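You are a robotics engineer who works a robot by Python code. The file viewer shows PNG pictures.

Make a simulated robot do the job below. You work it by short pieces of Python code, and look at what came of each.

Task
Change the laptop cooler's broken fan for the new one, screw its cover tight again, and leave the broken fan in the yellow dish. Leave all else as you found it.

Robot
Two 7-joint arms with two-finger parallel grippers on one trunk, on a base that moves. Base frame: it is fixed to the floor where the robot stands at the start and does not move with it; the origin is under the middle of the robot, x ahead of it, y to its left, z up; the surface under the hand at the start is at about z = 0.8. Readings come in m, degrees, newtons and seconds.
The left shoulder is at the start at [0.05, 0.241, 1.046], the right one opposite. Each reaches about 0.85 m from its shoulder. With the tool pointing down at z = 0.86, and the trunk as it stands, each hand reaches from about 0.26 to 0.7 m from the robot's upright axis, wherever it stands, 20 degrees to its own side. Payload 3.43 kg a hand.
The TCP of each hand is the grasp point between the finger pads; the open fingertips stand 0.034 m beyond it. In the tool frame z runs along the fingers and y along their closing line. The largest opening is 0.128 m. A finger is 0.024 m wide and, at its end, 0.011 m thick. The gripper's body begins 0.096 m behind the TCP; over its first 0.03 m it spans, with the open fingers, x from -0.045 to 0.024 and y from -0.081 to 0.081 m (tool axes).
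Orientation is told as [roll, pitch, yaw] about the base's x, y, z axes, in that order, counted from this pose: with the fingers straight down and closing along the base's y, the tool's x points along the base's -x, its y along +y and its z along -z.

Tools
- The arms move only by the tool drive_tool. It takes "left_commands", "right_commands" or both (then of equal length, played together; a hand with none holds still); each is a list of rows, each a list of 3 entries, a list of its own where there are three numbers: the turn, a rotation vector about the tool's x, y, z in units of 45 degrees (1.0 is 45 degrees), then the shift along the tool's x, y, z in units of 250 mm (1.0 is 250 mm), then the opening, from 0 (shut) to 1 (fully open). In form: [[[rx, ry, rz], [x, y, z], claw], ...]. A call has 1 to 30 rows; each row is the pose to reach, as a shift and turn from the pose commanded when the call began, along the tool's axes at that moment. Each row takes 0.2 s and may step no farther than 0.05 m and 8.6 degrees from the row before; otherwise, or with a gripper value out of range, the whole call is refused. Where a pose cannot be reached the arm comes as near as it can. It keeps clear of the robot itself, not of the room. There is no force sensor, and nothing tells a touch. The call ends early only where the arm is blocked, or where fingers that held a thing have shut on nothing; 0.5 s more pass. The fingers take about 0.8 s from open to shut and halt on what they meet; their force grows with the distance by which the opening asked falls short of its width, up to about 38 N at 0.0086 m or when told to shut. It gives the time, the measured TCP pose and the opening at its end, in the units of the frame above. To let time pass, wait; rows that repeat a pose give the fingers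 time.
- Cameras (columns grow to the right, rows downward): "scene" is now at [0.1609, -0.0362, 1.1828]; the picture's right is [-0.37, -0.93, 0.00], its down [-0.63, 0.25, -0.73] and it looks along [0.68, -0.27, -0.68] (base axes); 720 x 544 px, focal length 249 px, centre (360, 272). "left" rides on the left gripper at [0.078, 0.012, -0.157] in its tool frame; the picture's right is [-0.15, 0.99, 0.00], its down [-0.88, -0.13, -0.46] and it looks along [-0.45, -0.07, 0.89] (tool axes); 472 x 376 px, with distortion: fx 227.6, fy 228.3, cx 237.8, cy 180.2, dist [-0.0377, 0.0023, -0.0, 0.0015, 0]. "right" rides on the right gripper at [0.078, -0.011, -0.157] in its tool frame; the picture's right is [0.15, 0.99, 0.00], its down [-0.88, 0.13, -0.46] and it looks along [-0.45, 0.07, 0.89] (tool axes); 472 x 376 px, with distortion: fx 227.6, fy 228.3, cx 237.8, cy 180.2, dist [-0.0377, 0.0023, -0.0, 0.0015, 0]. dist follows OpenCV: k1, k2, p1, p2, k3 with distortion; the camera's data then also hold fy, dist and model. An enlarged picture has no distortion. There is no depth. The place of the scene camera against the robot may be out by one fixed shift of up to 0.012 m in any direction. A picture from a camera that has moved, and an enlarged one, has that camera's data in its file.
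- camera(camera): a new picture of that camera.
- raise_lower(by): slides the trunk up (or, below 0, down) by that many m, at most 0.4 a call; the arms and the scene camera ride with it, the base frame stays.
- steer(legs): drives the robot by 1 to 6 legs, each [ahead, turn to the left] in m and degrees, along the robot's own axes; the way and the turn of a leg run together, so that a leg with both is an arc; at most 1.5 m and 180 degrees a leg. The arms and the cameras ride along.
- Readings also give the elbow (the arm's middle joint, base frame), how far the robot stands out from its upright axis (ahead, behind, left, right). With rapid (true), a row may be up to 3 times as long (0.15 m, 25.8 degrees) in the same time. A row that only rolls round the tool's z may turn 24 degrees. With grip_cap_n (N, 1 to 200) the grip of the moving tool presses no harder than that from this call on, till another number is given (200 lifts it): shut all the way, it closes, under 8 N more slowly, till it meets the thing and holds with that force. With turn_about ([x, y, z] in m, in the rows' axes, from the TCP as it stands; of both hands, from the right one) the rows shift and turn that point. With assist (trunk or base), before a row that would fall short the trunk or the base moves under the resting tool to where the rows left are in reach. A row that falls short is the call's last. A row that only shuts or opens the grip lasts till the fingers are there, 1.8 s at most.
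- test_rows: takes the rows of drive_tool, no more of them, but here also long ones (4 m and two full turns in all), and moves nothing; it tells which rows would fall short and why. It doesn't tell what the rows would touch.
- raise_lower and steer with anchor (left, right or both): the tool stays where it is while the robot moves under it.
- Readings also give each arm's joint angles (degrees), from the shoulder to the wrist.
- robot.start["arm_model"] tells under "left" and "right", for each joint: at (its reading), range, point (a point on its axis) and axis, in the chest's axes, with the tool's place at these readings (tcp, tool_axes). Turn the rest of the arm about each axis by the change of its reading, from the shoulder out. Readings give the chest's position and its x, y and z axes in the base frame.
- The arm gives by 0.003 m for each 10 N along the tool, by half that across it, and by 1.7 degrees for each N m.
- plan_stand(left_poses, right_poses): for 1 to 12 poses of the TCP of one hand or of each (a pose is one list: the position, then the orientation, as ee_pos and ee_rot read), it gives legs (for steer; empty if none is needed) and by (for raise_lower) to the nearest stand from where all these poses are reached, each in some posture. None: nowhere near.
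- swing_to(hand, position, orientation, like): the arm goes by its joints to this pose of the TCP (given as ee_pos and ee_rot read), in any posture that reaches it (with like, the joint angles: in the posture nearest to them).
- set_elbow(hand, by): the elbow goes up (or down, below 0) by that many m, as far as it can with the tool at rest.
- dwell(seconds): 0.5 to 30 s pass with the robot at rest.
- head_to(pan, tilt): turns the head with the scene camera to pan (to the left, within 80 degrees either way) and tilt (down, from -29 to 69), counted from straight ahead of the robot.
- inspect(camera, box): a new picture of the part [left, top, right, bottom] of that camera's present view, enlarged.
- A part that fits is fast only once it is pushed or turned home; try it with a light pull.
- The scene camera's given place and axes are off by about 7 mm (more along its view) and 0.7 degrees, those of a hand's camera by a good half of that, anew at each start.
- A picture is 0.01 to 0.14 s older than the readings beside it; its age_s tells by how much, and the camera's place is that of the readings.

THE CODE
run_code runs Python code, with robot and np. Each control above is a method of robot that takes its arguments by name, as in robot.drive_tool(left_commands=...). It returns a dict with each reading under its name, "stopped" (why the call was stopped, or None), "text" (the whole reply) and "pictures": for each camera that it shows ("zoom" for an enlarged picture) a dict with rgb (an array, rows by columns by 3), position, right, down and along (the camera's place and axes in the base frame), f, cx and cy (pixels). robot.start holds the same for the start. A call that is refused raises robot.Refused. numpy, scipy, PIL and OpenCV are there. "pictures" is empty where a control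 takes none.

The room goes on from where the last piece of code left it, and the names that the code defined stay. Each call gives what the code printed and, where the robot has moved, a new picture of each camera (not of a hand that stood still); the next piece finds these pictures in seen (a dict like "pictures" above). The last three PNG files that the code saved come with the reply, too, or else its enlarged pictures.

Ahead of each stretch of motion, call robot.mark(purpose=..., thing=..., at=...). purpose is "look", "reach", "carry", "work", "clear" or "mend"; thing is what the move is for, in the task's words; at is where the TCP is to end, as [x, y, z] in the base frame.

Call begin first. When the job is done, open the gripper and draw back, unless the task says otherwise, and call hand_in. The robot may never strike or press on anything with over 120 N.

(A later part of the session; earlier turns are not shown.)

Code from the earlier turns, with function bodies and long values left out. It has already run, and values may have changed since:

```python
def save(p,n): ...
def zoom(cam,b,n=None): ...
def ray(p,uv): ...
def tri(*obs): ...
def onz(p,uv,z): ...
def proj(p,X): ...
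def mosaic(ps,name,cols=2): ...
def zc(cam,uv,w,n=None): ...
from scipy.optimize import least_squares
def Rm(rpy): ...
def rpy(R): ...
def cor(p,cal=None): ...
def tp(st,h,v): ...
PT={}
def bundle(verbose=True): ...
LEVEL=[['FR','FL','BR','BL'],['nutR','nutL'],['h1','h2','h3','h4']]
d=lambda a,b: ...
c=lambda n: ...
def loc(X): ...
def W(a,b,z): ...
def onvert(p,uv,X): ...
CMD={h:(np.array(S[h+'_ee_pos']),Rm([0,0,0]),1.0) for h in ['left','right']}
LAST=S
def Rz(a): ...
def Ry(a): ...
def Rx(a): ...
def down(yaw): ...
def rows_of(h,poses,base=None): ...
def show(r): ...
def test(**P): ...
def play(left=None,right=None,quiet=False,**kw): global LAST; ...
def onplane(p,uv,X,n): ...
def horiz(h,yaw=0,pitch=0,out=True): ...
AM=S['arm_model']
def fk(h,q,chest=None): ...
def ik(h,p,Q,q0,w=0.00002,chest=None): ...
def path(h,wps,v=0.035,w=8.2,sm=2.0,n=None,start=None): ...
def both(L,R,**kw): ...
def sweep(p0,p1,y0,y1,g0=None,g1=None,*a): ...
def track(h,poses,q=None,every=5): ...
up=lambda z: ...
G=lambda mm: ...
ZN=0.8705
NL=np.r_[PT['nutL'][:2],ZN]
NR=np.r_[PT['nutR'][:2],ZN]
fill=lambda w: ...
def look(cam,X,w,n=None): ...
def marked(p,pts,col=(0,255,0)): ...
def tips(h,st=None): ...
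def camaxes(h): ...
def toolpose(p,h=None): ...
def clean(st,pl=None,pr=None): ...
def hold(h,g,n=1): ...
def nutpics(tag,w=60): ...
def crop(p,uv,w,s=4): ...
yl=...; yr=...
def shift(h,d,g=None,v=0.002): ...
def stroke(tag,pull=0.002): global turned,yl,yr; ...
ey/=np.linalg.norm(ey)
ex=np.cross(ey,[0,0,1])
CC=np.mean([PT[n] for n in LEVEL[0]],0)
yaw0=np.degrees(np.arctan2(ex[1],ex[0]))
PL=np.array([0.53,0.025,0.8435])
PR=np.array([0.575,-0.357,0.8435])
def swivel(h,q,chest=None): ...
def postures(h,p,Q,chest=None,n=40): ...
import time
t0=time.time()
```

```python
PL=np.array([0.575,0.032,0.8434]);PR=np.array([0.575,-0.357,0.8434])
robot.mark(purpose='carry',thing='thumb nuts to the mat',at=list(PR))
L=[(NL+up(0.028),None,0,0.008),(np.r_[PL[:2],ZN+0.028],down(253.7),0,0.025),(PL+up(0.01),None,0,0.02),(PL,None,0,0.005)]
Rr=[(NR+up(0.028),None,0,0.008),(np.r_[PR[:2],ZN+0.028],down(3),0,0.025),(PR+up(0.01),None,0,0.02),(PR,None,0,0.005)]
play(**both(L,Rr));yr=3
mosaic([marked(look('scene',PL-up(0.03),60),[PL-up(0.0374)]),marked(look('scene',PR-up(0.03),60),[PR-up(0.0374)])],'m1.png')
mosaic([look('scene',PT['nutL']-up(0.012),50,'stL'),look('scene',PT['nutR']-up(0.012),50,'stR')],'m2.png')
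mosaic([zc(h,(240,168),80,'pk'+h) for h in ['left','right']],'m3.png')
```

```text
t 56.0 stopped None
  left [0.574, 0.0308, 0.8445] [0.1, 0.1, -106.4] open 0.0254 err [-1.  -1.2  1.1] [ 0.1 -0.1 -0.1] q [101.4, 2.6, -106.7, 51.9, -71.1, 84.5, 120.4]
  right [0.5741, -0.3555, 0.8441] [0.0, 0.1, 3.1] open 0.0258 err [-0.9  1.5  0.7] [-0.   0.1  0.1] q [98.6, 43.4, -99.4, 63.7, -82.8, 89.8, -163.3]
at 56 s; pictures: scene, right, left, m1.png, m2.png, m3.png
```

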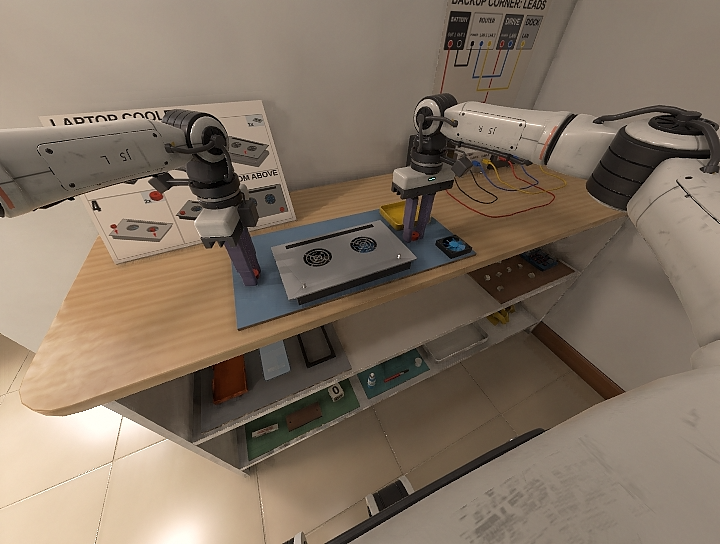

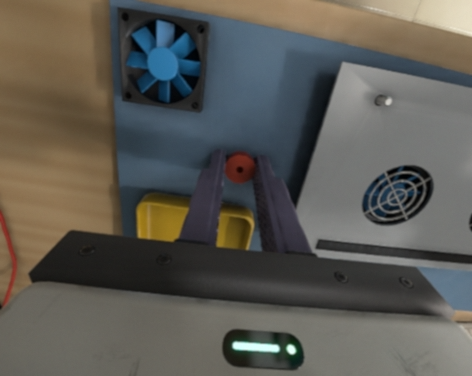

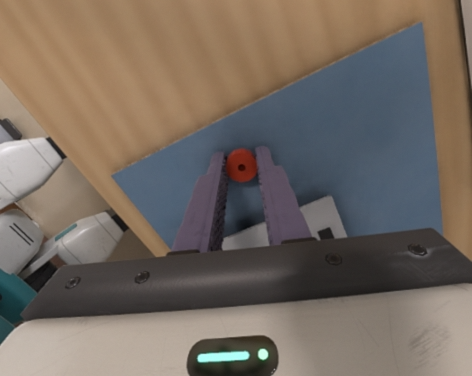

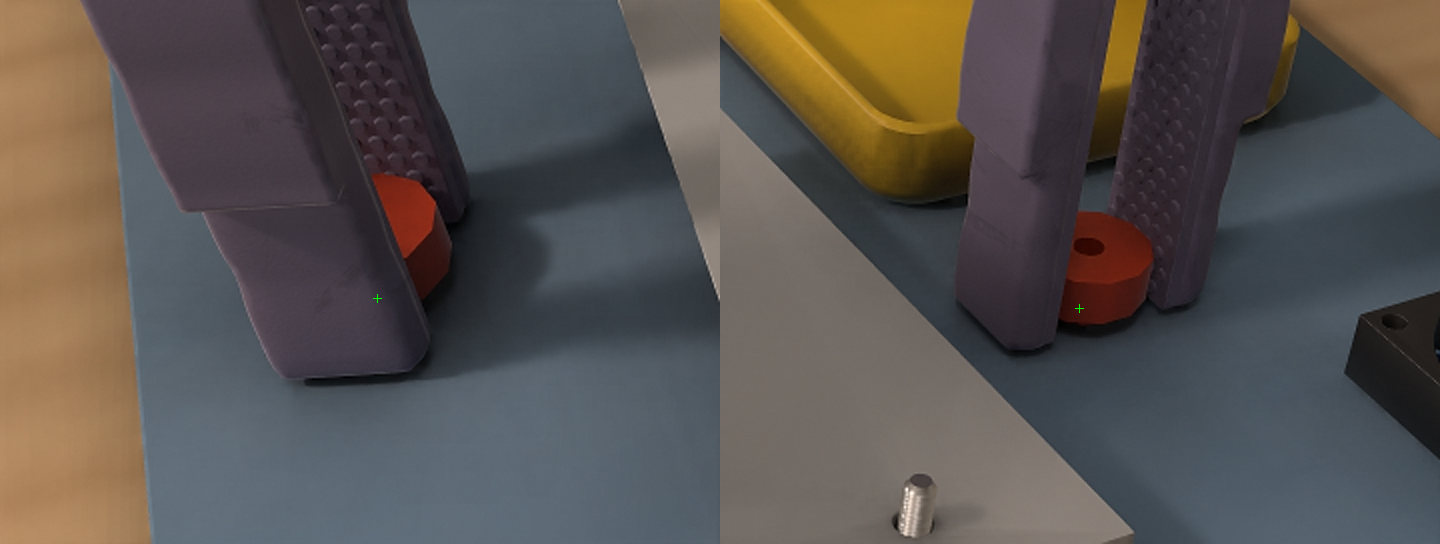

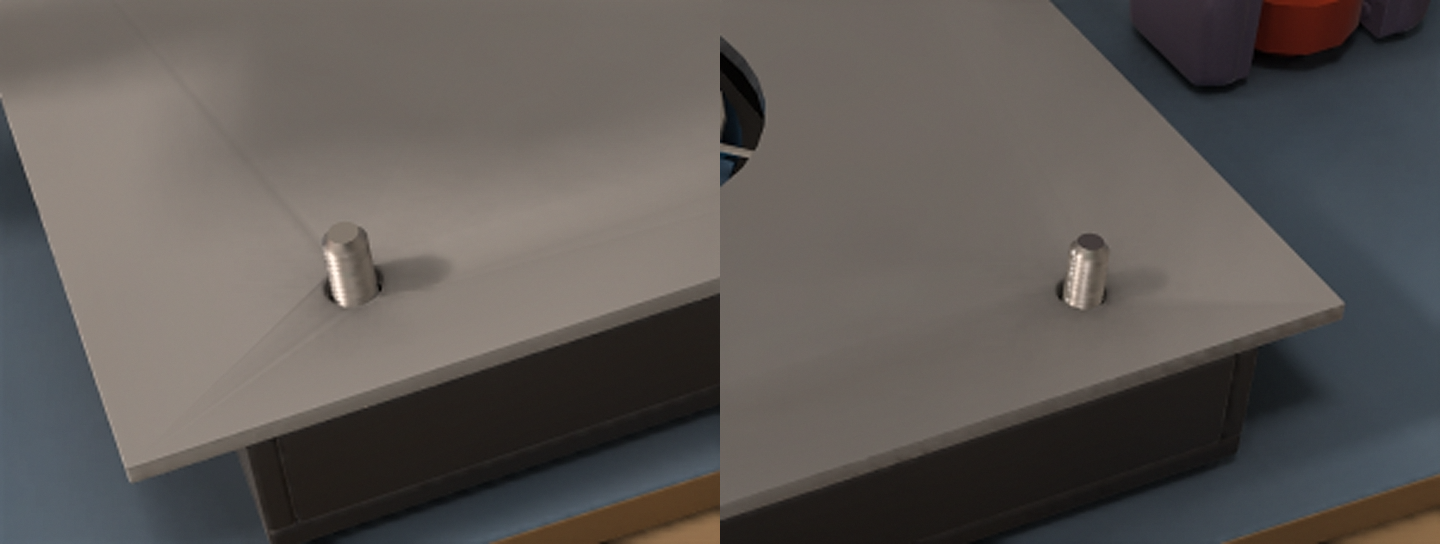

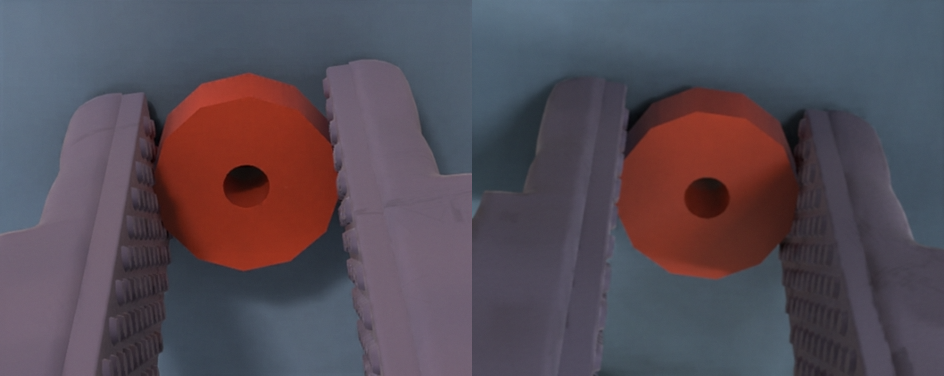

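```python
robot.mark(purpose='clear',thing='thumb nuts',at=[0.53,0.12,0.95])
sL=(PL,CMD['left'][1],G(42));sR=(PR,CMD['right'][1],G(42))
L=[sL]+path('left',[(PL+up(0.045),None,G(42),0.025),([0.53,0.12,0.95],down(235),G(14))],start=sL)
Rr=[sR]+path('right',[(PR+up(0.045),None,G(42),0.025),([0.56,-0.357,0.93],None,G(42))],start=sR)
play(left=L,right=Rr)
q0=np.array(LAST['left_joint angles'])
for pe in [[0.45,0.10,0.93]]:
    o=postures('left',np.array(pe),horiz('left'),n=30)
    for k in sorted(o):
        if 15<=k[1]*15<=75:
            T=np.array([fk('left',q0+(o[k]-q0)*s)[0] for s in np.linspace(0,1,11)]);a=T[-1]-T[0]
            dev=[np.linalg.norm(t-T[0]-a*np.clip((t-T[0])@a/(a@a),0,1)) for t in T]
            print(k,'dev',max(dev),'min z',T[:,2].min(),'mid',T[5])
mosaic([look('scene',PL-up(0.03),60,'pL'),look('scene',PR-up(0.03),60,'pR')],'m1.png')
```

```text
t 58.7 stopped None
  left [0.5292, 0.1183, 0.9494] [-0.1, 0.1, -124.8] open 0.0156 err [-0.8 -1.7 -0.6] [0.1 0.  0.2] q [114.1, 21.2, -103.1, 73.2, -67.6, 93.0, 105.1]
  right [0.5605, -0.3559, 0.9291] [0.0, 0.1, 3.1] open 0.0419 err [ 0.5  1.1 -0.9] [-0.   0.1  0.1] q [106.7, 44.0, -96.6, 64.7, -81.2, 99.8, -162.4]
   -30 [-23. -23. -32. 139. -47. -33. -82.] elb [-0.05  0.11  0.78]
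   -15 [-13.  -9. -37. 139. -54. -47. -65.] elb [-0.    0.18  0.75]
   0 [ -2.   4. -43. 139. -56. -61. -53.] elb [0.05 0.25 0.74]
   30 [ 13.  17. -55. 139. -53. -78. -40.] elb [0.13 0.32 0.76]
   45 [ 38.  28. -76. 139. -45. -98. -23.] elb [0.23 0.37 0.83]
   60 [  48.   30.  -84.  139.  -41. -104.  -16.] elb [0.26 0.38 0.86]
   75 [  70.   29. -103.  139.  -28. -115.    1.] elb [0.31 0.37 0.94]
   -15 [-12.  -8. -37. 139. 126.  48. 116.] elb [-0.    0.19  0.74]
   0 [ -0.   6. -45. 139. 125.  63. 129.] elb [0.06 0.26 0.74]
(np.False_, 2) dev 0.3134415127162502 min z 0.8647344780506259 mid [ 0.3816 -0.2038  0.9658]
(np.False_, 3) dev 0.2754310535561961 min z 0.881779168660482 mid [ 0.4381 -0.1729  0.9649]
(np.False_, 4) dev 0.26832267502606333 min z 0.8877049478506974 mid [ 0.4514 -0.1658  0.9666]
(np.False_, 5) dev 0.26194711576286916 min z 0.9006859498817711 mid [ 0.4715 -0.1579  0.9705]
at 59 s; pictures: scene, right, left, m1.png
```

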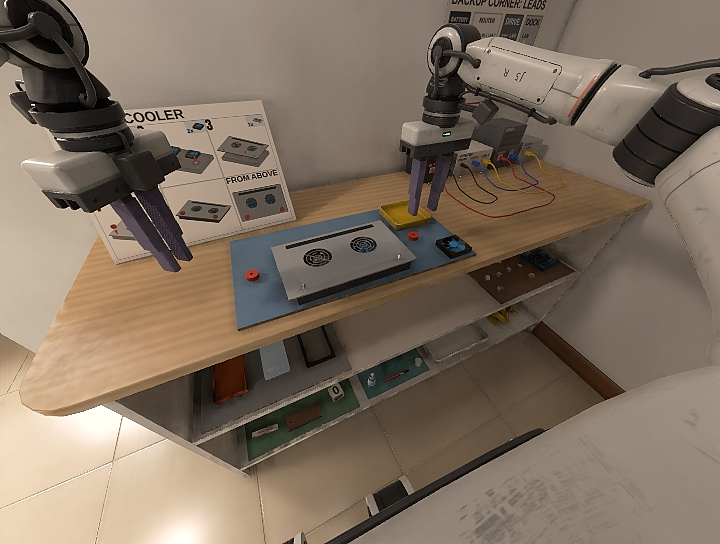

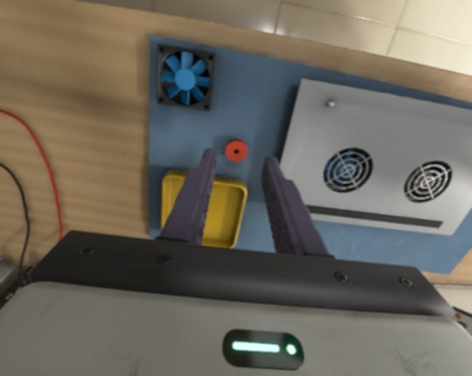

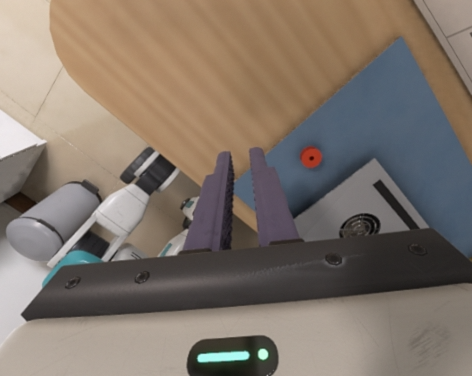

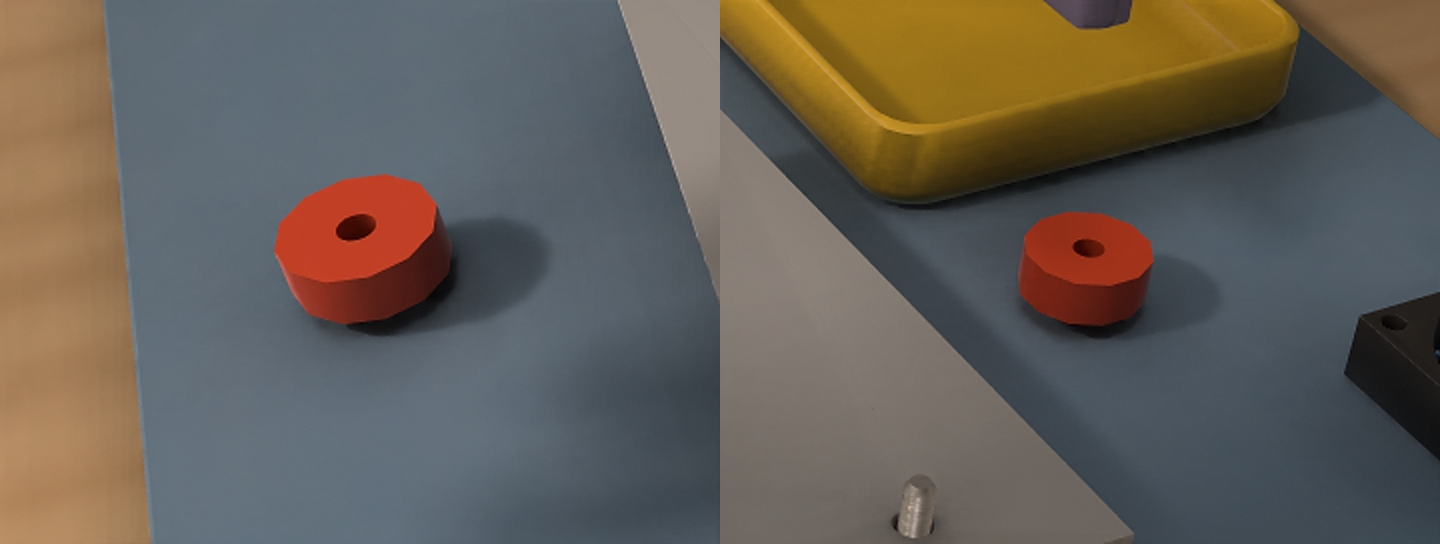

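```python
zoom('scene',[140,112,230,180],'card3')
mosaic([look('right',PT['nutR']-up(0.012),80,'k1'),look('right',PT['FL'],80,'k2'),look('right',PT['BL'],80,'k3'),look('right',PT['hub'],90,'k4'),look('right',PR-up(0.022),80,'k5'),look('left',(PL+PT['BL'])/2-up(0.011),110,'k6')],'m1.png',3)
mosaic([look('scene',PT['BL'],60,'k7'),look('scene',PT['BR'],60,'k8')],'m2.png')
for pe in [[0.47,0.0,0.92]]:
    o=postures('left',np.array(pe),horiz('left'),n=30)
    for k in sorted(o):
        if 0<=k[1]*15<=75:
            T=np.array([fk('left',q0+(o[k]-q0)*s)[0] for s in np.linspace(0,1,11)]);a=T[-1]-T[0]
            dev=[np.linalg.norm(t-T[0]-a*np.clip((t-T[0])@a/(a@a),0,1)) for t in T]
            print(k,'dev',max(dev),'min z',T[:,2].min(),'mid',T[5],T[8])
```

```text
-30 [-12. -23. -44. 121. -74. -42. -55.] elb [0.   0.11 0.77]
   -15 [ -6. -17. -47. 121. -72. -51. -51.] elb [0.03 0.14 0.75]
   0 [  2. -11. -51. 121. -69. -60. -47.] elb [0.07 0.17 0.74]
   30 [ 29.   5. -69. 121. -55. -89. -32.] elb [0.2  0.25 0.78]
   45 [ 39.   9. -77. 121. -49. -98. -25.] elb [0.25 0.27 0.81]
   60 [  51.   10.  -86.  121.  -40. -106.  -16.] elb [0.29 0.28 0.85]
   -30 [-12. -23. -44. 121. 106.  42. 125.] elb [0.   0.11 0.77]
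   -15 [ -6. -17. -47. 121. 108.  50. 129.] elb [0.03 0.14 0.75]
(np.False_, 0) dev 0.3141035224870186 min z 0.8431100255899944 mid [ 0.3286 -0.2762  0.9421] [ 0.4245 -0.1711  1.0415]
(np.False_, 2) dev 0.24656437432714734 min z 0.8708592484998217 mid [ 0.4203 -0.2373  0.9516] [ 0.4677 -0.1403  1.0131]
(np.False_, 3) dev 0.2324614685924961 min z 0.8809247247998846 mid [ 0.4444 -0.2257  0.9592] [ 0.4806 -0.1321  1.0076]
(np.False_, 4) dev 0.223835845023427 min z 0.8910989117094941 mid [ 0.464  -0.2169  0.9678] [ 0.4921 -0.1267  1.0023]
at 59 s; pictures: card3.png, m1.png, m2.png
```

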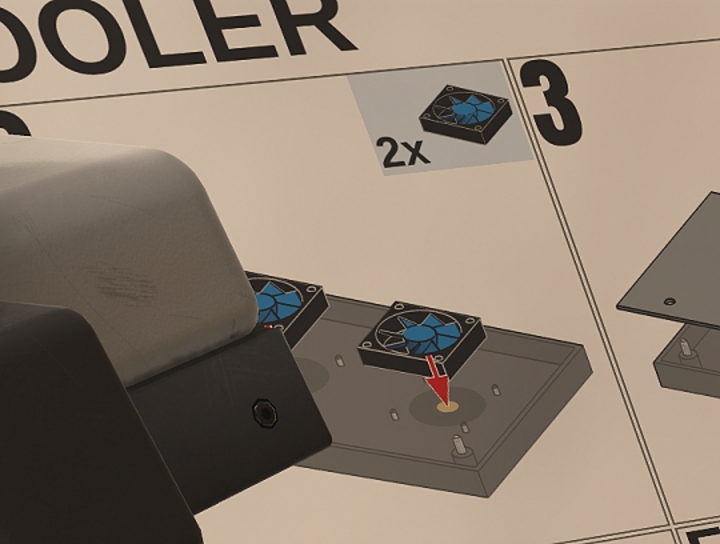

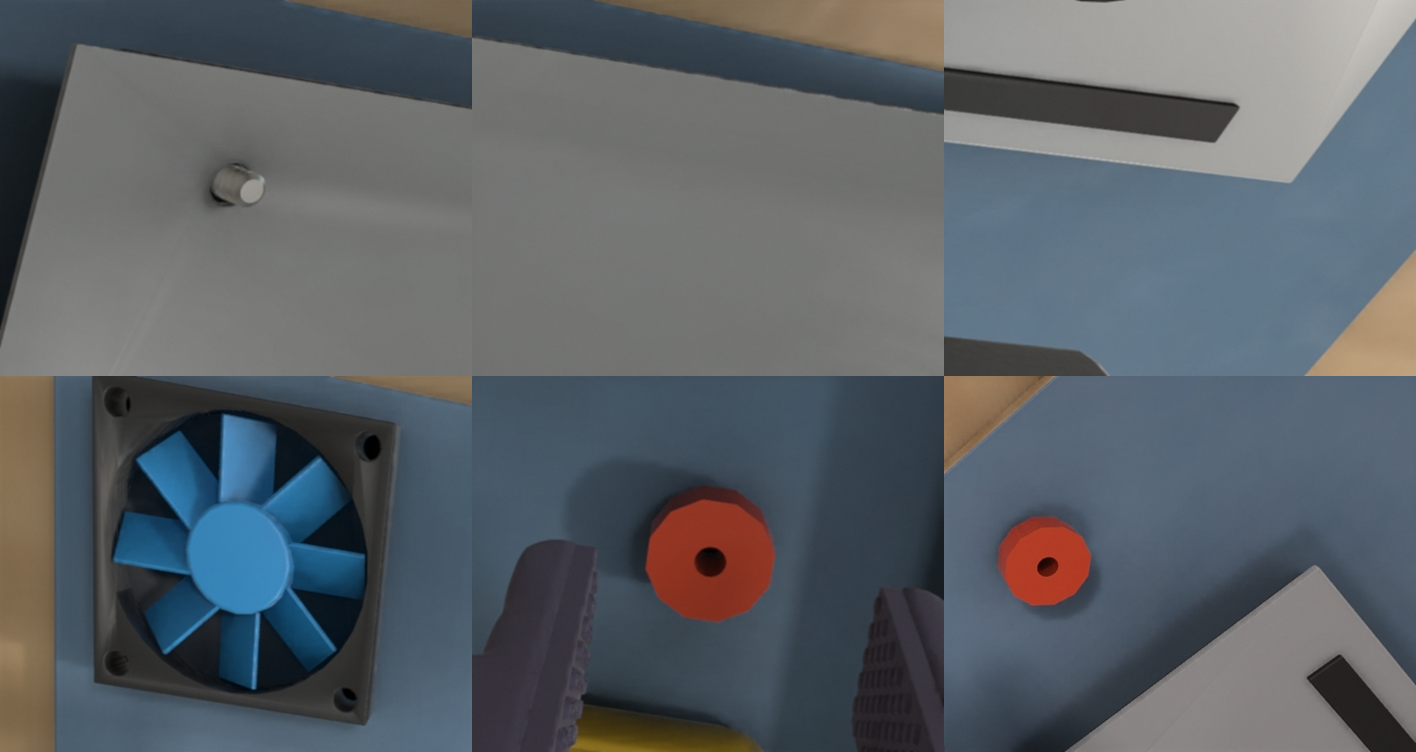

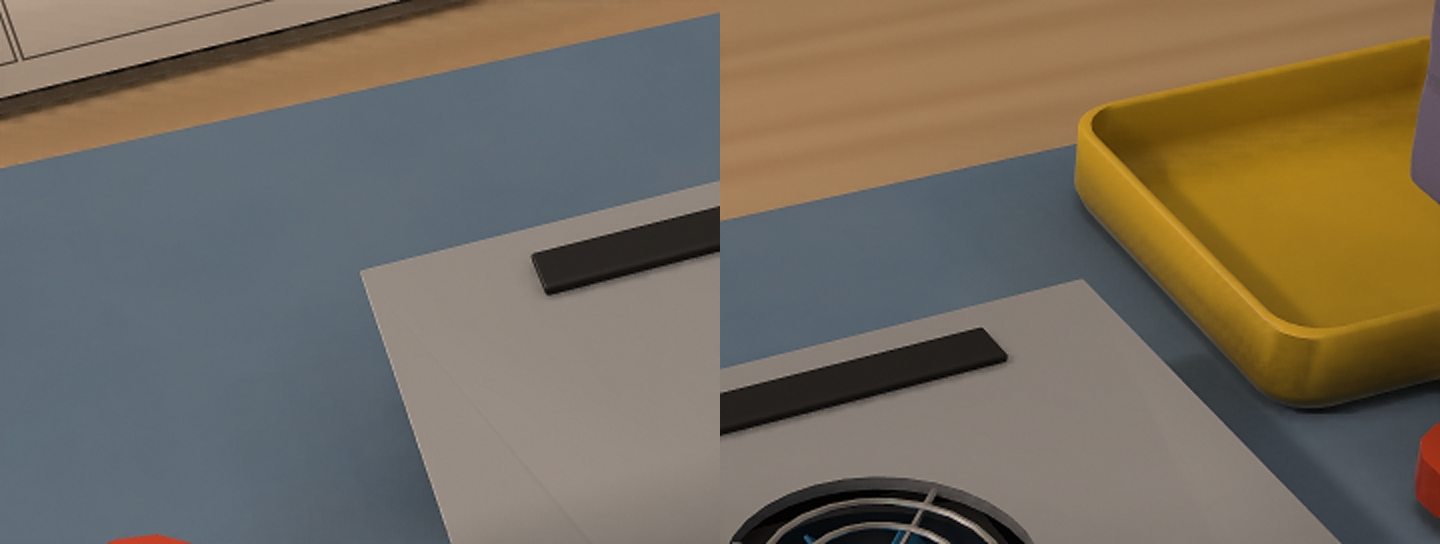

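```python
def swing(h,p,Q,like):
    global LAST
    r=robot.swing_to(hand=h,position=[float(v) for v in p],orientation=[float(v) for v in rpy(Q)],like=[float(v) for v in like]);LAST=r
    CMD[h]=(np.array(p,float),Q,CMD[h][2]);show(r);return r
QH=horiz('left');print(rpy(QH))
pe=np.array([0.45,0.03,0.915]);qe,e=ik('left',pe,QH,np.array([35,12,-73,125,-50,-95,-28.]));print(qe,e)
robot.mark(purpose='reach',thing='cover',at=list(W(-0.06,0.139,0.8315)))
try: r=swing('left',pe,QH,qe);print(r['text'])
except robot.Refused as e: print(e)
```

```text
[ 90.     0.   -87.21]
[ 33.0153  13.1035 -75.6379 127.3751 -52.8488 -96.0109 -27.35  ] 7.013389714688925e-07
it found no way there; nothing moved
at 59 s; pictures: scene
```

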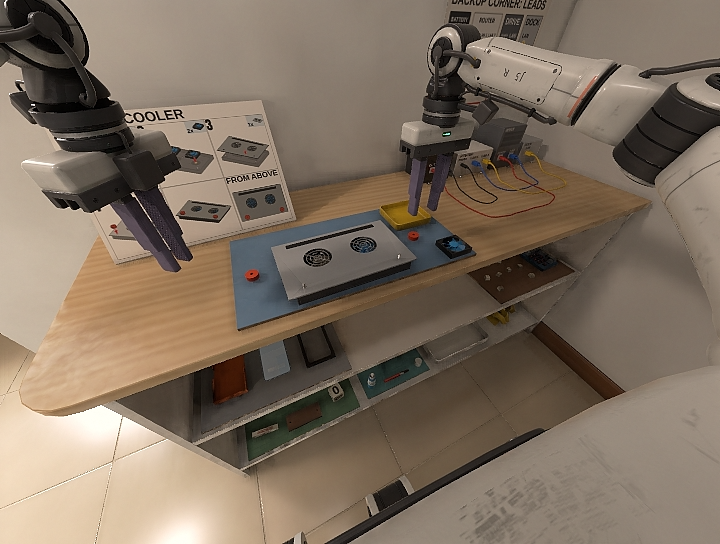

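```python
def jpath(h,qa,qb,bulge,n,g=None,wts=(1,1,1,1,2,6,2)):
    pa=fk(h,qa)[0];pb=fk(h,qb)[0];rg=np.array(AM[h]['range']);out=[];q=np.array(qa,float)
    for s in np.linspace(0,1,n+1)[1:]:
        qn=qa+(qb-qa)*s;pt=pa+(pb-pa)*s+np.array(bulge)*np.sin(np.pi*s)
        q=least_squares(lambda x:np.r_[fk(h,x)[0]-pt,2e-4*np.array(wts)*(x-qn)],np.clip(q,rg[:,0]+1,rg[:,1]-1),bounds=(rg[:,0],rg[:,1])).x
        out.append(q)
    return out
qs=jpath('left',q0,qe,[0,-0.09,0.02],14)
for q in qs: a,Q,P=fk('left',q);print(q.round(0),a.round(3),Q[:,2].round(2),'elb',P[3].round(2),'wr',P[5].round(2))
ps=[fk('left',q)[:2]+(G(14),) for q in qs]
GP=W(-0.06,0.139,0.8315)
test(left=ps+[(W(-0.10,0.17,0.86),QH,0),(W(-0.10,0.16,0.832),QH,0),(GP,QH,0),(GP+up(0.04),QH,0),(GP+[0,0.2,0.04],QH,0),(GP+[0,0.43,0.04],QH,0),(np.array([0.47,0.405,0.802]),QH,0)]);
```

```text
[ 114.   29. -101.   83.  -65.   80.   96.] [0.523 0.092 0.951] [ 0.09 -0.22 -0.97] elb [0.31 0.37 1.16] wr [0.5  0.14 1.18]
[111.  36. -99.  92. -64.  66.  86.] [0.517 0.067 0.953] [ 0.14 -0.45 -0.88] elb [0.3  0.41 1.14] wr [0.48 0.17 1.16]
[106.  42. -96.  98. -63.  53.  77.] [0.511 0.043 0.954] [ 0.19 -0.64 -0.74] elb [0.28 0.43 1.11] wr [0.47 0.2  1.13]
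[ 99.  46. -94. 104. -62.  39.  67.] [0.506 0.023 0.955] [ 0.23 -0.79 -0.57] elb [0.28 0.45 1.08] wr [0.45 0.21 1.09]
[ 91.  49. -91. 109. -61.  26.  58.] [0.5   0.006 0.955] [ 0.27 -0.88 -0.39] elb [0.27 0.46 1.05] wr [0.44 0.21 1.05]
[ 83.  50. -89. 113. -61.  12.  48.] [ 0.495 -0.007  0.954] [ 0.33 -0.92 -0.21] elb [0.26 0.47 1.02] wr [0.42 0.21 1.  ]
[ 74.  50. -87. 116. -60.  -1.  39.] [ 0.489 -0.016  0.952] [ 0.41 -0.91 -0.05] elb [0.26 0.47 0.99] wr [0.39 0.2  0.96]
[ 66.  48. -86. 120. -60. -15.  29.] [ 0.484 -0.02   0.949] [ 0.5  -0.86  0.09] elb [0.25 0.46 0.96] wr [0.36 0.18 0.93]
[ 57.  45. -84. 122. -59. -29.  20.] [ 0.478 -0.02   0.945] [ 0.61 -0.76  0.2 ] elb [0.25 0.45 0.92] wr [0.33 0.16 0.9 ]
[ 49.  41. -82. 124. -58. -42.  10.] [ 0.472 -0.015  0.94 ] [ 0.73 -0.63  0.26] elb [0.24 0.43 0.88] wr [0.3  0.13 0.88]
[ 42.  35. -80. 126. -57. -56.   1.] [ 0.467 -0.007  0.935] [ 0.84 -0.47  0.27] elb [0.23 0.4  0.85] wr [0.27 0.1  0.87]
[ 37.  28. -79. 127. -56. -69.  -8.] [0.461 0.003 0.929] [ 0.93 -0.29  0.22] elb [0.22 0.37 0.82] wr [0.24 0.07 0.88]
[ 34.  20. -77. 128. -55. -83. -18.] [0.456 0.016 0.922] [ 0.99 -0.12  0.12] elb [0.22 0.33 0.8 ] wr [0.22 0.04 0.89]
[ 33.  13. -76. 127. -53. -96. -27.] [0.45  0.03  0.915] [ 1.    0.05 -0.  ] elb [0.22 0.29 0.79] wr [0.21 0.02 0.91]
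every row is in reach
at 59 s; pictures: scene
```

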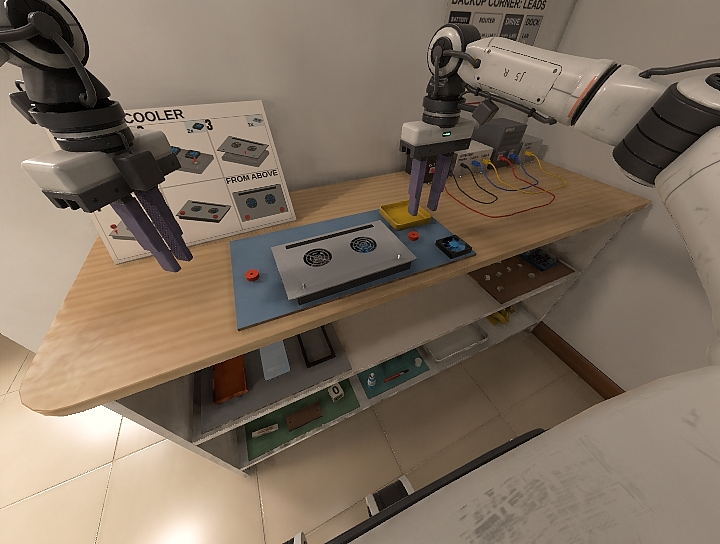

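```python
pl=dict(robot.camera(camera='left')['pictures']['left'],cam='left')
print('table edge',[onz(cor(pl),uv,0.8)[:2].round(3) for uv in [(82,0),(56,25),(50,55),(60,80),(120,132),(185,182)]])
# cover pose now
cur=dict(FL=onz(c('stL'),(128,468),0.8336),FR=onz(c('stR'),(1343-720,303),0.8336),BL=onz(c('k7'),(360.5,271),0.8336),BR=onz(c('k8'),(1083-720,279),0.8336))
for n in cur: print(n,cur[n],(cur[n]-PT[n])*1000)
pre=W(-0.128,0.141,0.833)
wp=[(p,Q,G(14)) for p,Q,g in ps[:-1]]+[(np.array([0.445,0.012,0.905]),QH,G(14)),(W(-0.128,0.145,0.852),QH,G(14),0.025),(pre,QH,G(14),0.012)]
r=test(left=[w[:3] for w in wp]+[(W(-0.05,0.139,0.833),QH,0)])
if 'every row' in r['text']:
    r=play(left=path('left',wp,w=8.4))
    mosaic([marked(look('scene',PT['FL'],90,'a1'),tips('left'))],'m1.png')
    mosaic([zc('left',(240,175),120,'a2')],'m2.png')
```

```text
table edge [array([0.499, 0.348]), array([0.456, 0.357]), array([0.422, 0.347]), array([0.405, 0.323]), array([0.405, 0.23 ]), array([0.413, 0.118])]
FL [ 0.4666 -0.0279  0.8336] [ 0.4022 -0.3402 -0.0612]
FR [ 0.4808 -0.307   0.8336] [0.4461 0.5449 0.0663]
BL [ 0.6359 -0.0189  0.8336] [-0.342   0.438  -0.0081]
BR [ 0.6493 -0.2985  0.8336] [-0.0241  0.0345 -0.0197]
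every row is in reach
t 64.6 stopped None
  left [0.4221, -0.0297, 0.8325] [90.0, 0.0, -87.2] open 0.0156 err [-1.2 -1.  -0.5] [0. 0. 0.] q [29.9, 6.0, -87.7, 110.9, -60.9, -98.3, -14.2]
  right [0.5605, -0.3556, 0.9295] [0.0, 0.1, 3.1] open 0.0419 err [ 0.5  1.4 -0.5] [-0.   0.1  0.1] q [106.8, 44.0, -96.6, 64.6, -81.2, 99.8, -162.4]
at 65 s; pictures: scene, left, m1.png, m2.png
```

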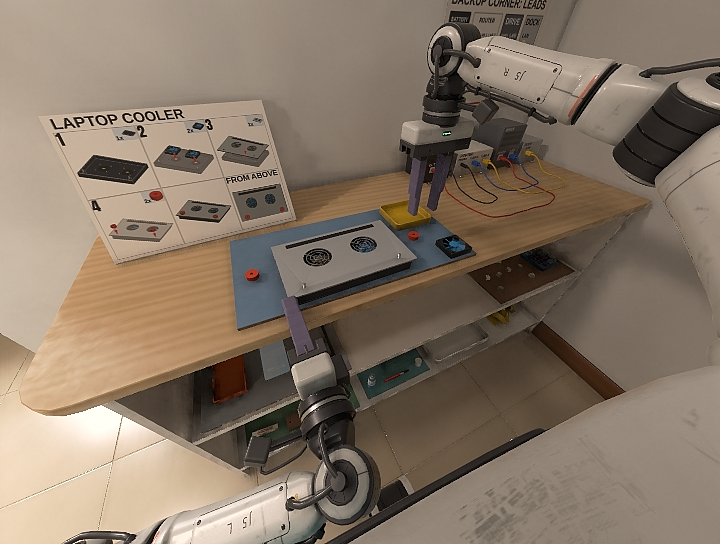

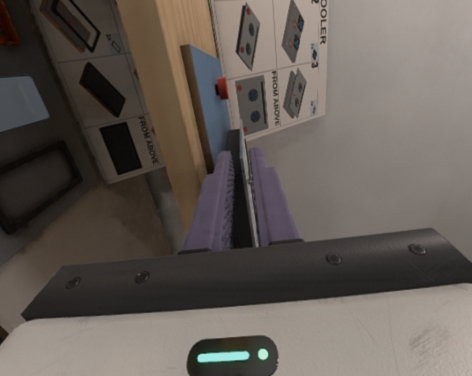

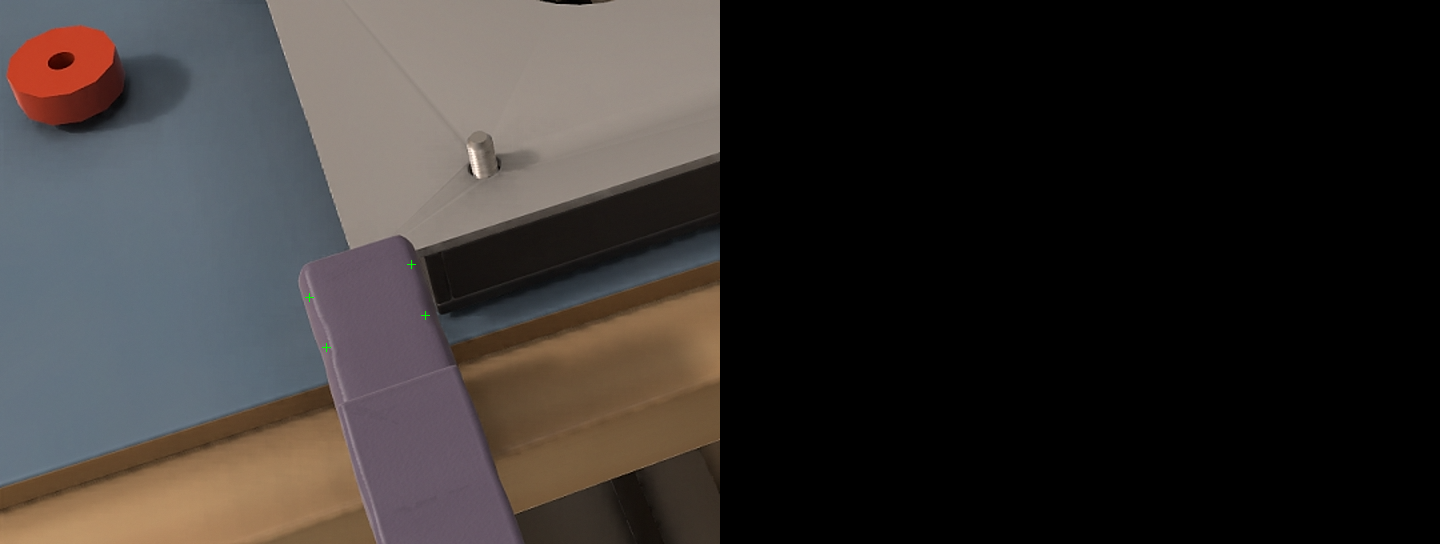

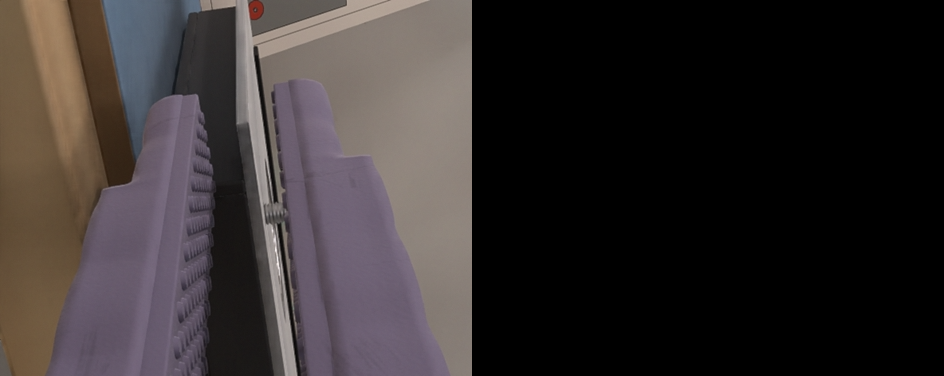

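```python
GP=W(-0.052,0.1395,0.833)
P=path('left',[(W(-0.112,0.1405,0.836),None,None,0.012),(W(-0.06,0.1395,0.836),None,None,0.018),(GP+up(0.002),None,None,0.008)])
play(left=P)
i1=marked(look('scene',W(-0.05,0.13,0.83),90,'a1'),tips('left'));i2=zc('left',(240,175),120,'a2')
if not LAST['stopped']: play(left=hold('left',0))
def coverpics(tag):
    mosaic([look('scene',PT['nutL']-up(0.012),60,tag+'sl'),look('scene',PT['nutR']-up(0.012),60,tag+'sr'),look('scene',PT['BL'],60,tag+'bl'),look('scene',PT['BR'],60,tag+'br')],'m2.png')
    mosaic([zc('left',(240,190),160,tag+'l'),look('right',PT['nutR']-up(0.012),90,tag+'r')],'m3.png')
mosaic([i1,i2],'m1.png');coverpics('b0')
```

```text
t 66.5 stopped None
  left [0.4987, -0.028, 0.8347] [90.0, 0.1, -87.2] open 0.0156 err [-0.6 -1.5 -0.3] [0.1 0.  0. ] q [34.9, 6.4, -80.1, 103.2, -53.6, -88.8, -11.2]
  right [0.5605, -0.3557, 0.9293] [0.0, 0.1, 3.1] open 0.0419 err [ 0.5  1.3 -0.7] [-0.   0.1  0.1] q [106.8, 44.0, -96.6, 64.6, -81.2, 99.9, -162.4]
t 67.3 stopped None
  left [0.4989, -0.028, 0.8345] [90.0, 0.1, -87.2] open 0.0026 err [-0.4 -1.5 -0.5] [0.1 0.  0. ] q [34.9, 6.5, -80.1, 103.1, -53.6, -88.7, -11.2]
  right [0.5605, -0.3557, 0.9293] [0.0, 0.1, 3.1] open 0.0419 err [ 0.5  1.3 -0.7] [-0.   0.1  0.1] q [106.8, 44.0, -96.6, 64.6, -81.2, 99.9, -162.4]
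at 67 s; pictures: scene, left, m1.png, m2.png, m3.png
```

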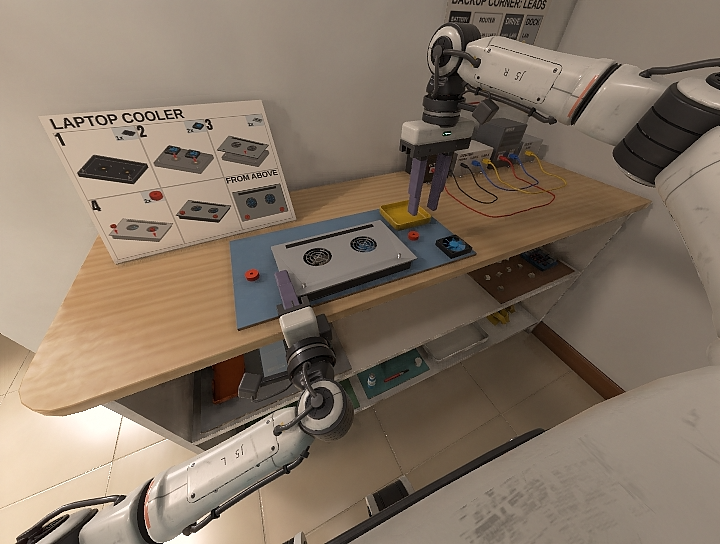

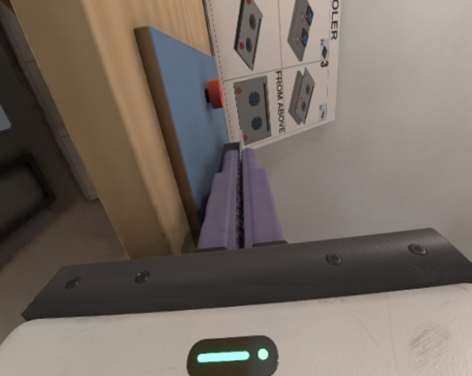

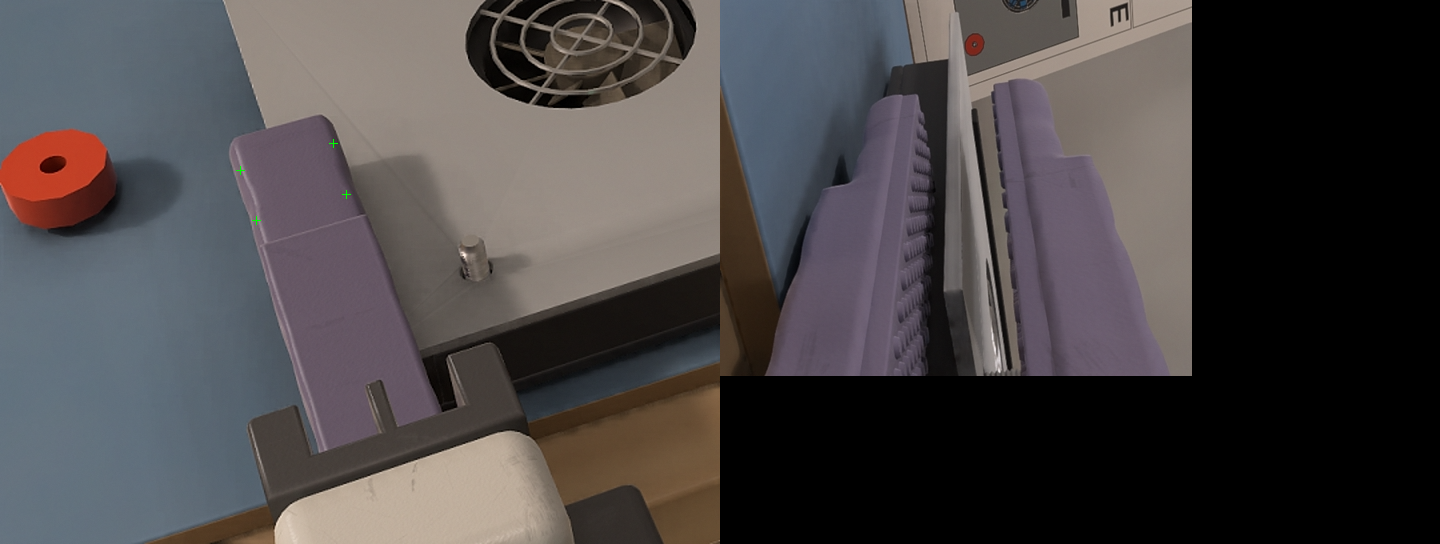

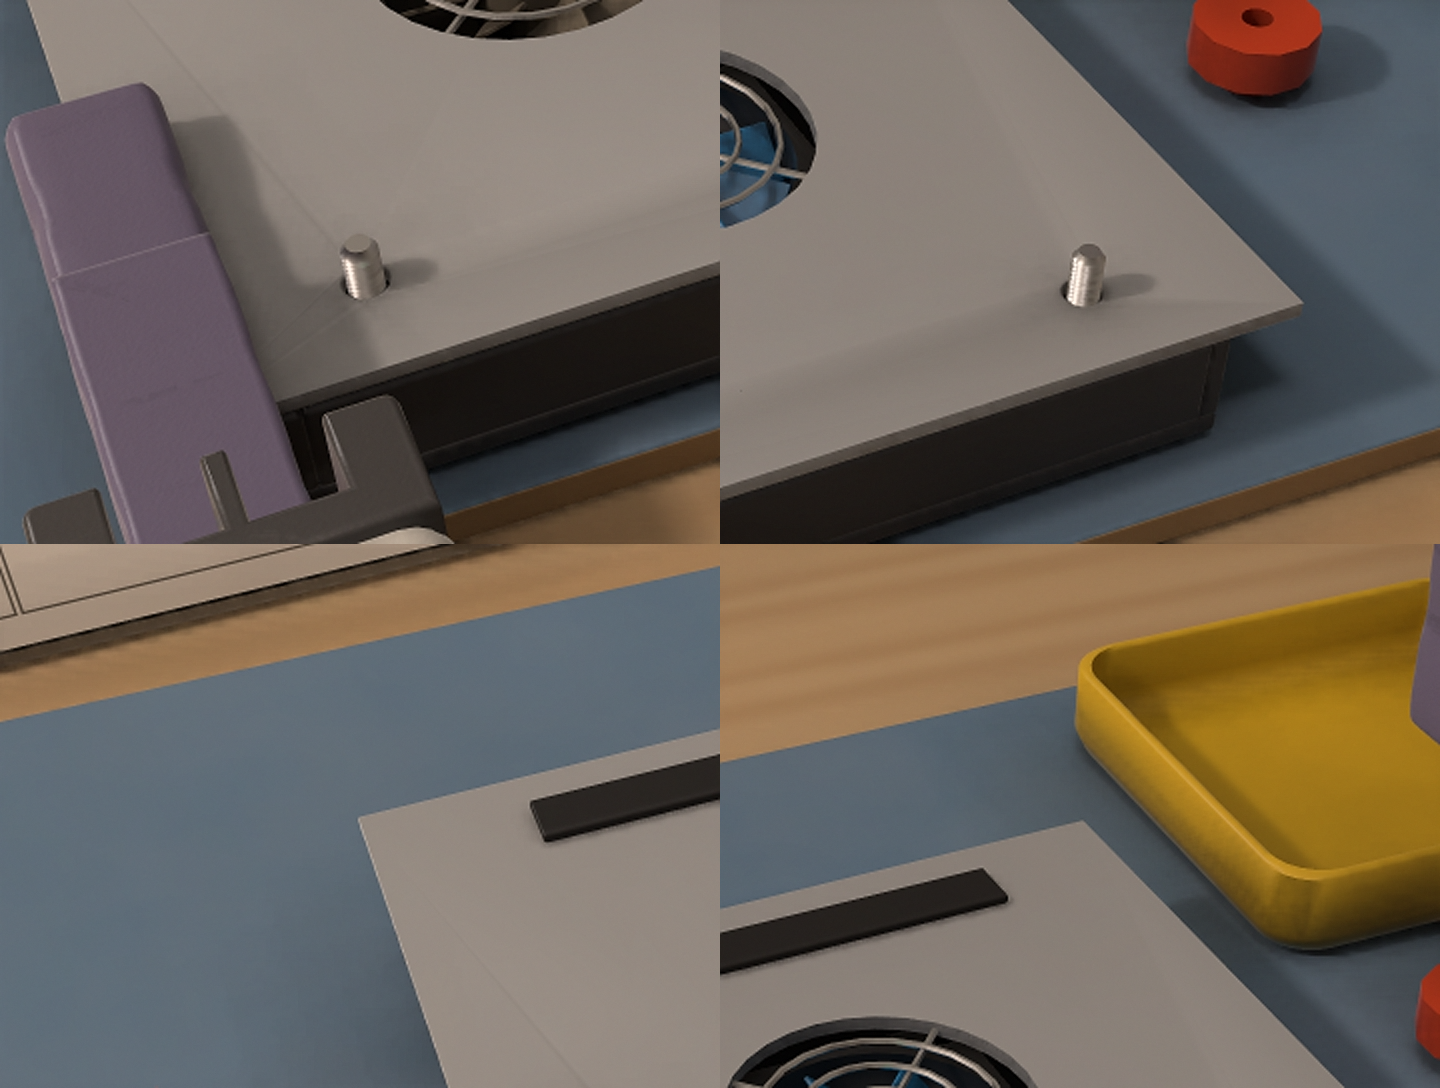

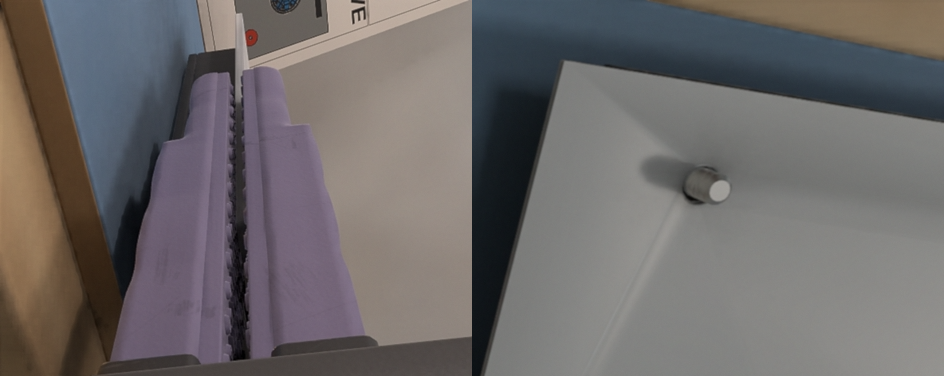

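```python
def QC(roll=0,pitch=0,yaw=0): return Rz(yaw0+yaw)@Ry(pitch)@Rx(roll)@Rz(-yaw0)@QH
robot.mark(purpose='carry',thing='cover off its studs',at=list(GP+up(0.04)))
play(left=path('left',[(GP+up(0.0065),QC(-0.6,-0.1),0,0.002)],sm=1))
coverpics('b1')
```

```text
t 68.4 stopped None
  left [0.4988, -0.0273, 0.8396] [90.0, -0.1, -87.2] open 0.0026 err [-0.5 -0.8  0.1] [0.5 0.1 0. ] q [35.0, 6.4, -79.8, 103.6, -53.4, -88.8, -11.6]
  right [0.5606, -0.3557, 0.9293] [0.0, 0.1, 3.1] open 0.0419 err [ 0.6  1.3 -0.7] [-0.   0.1  0.1] q [106.8, 44.0, -96.6, 64.6, -81.2, 99.9, -162.4]
at 68 s; pictures: scene, left, m2.png, m3.png
```

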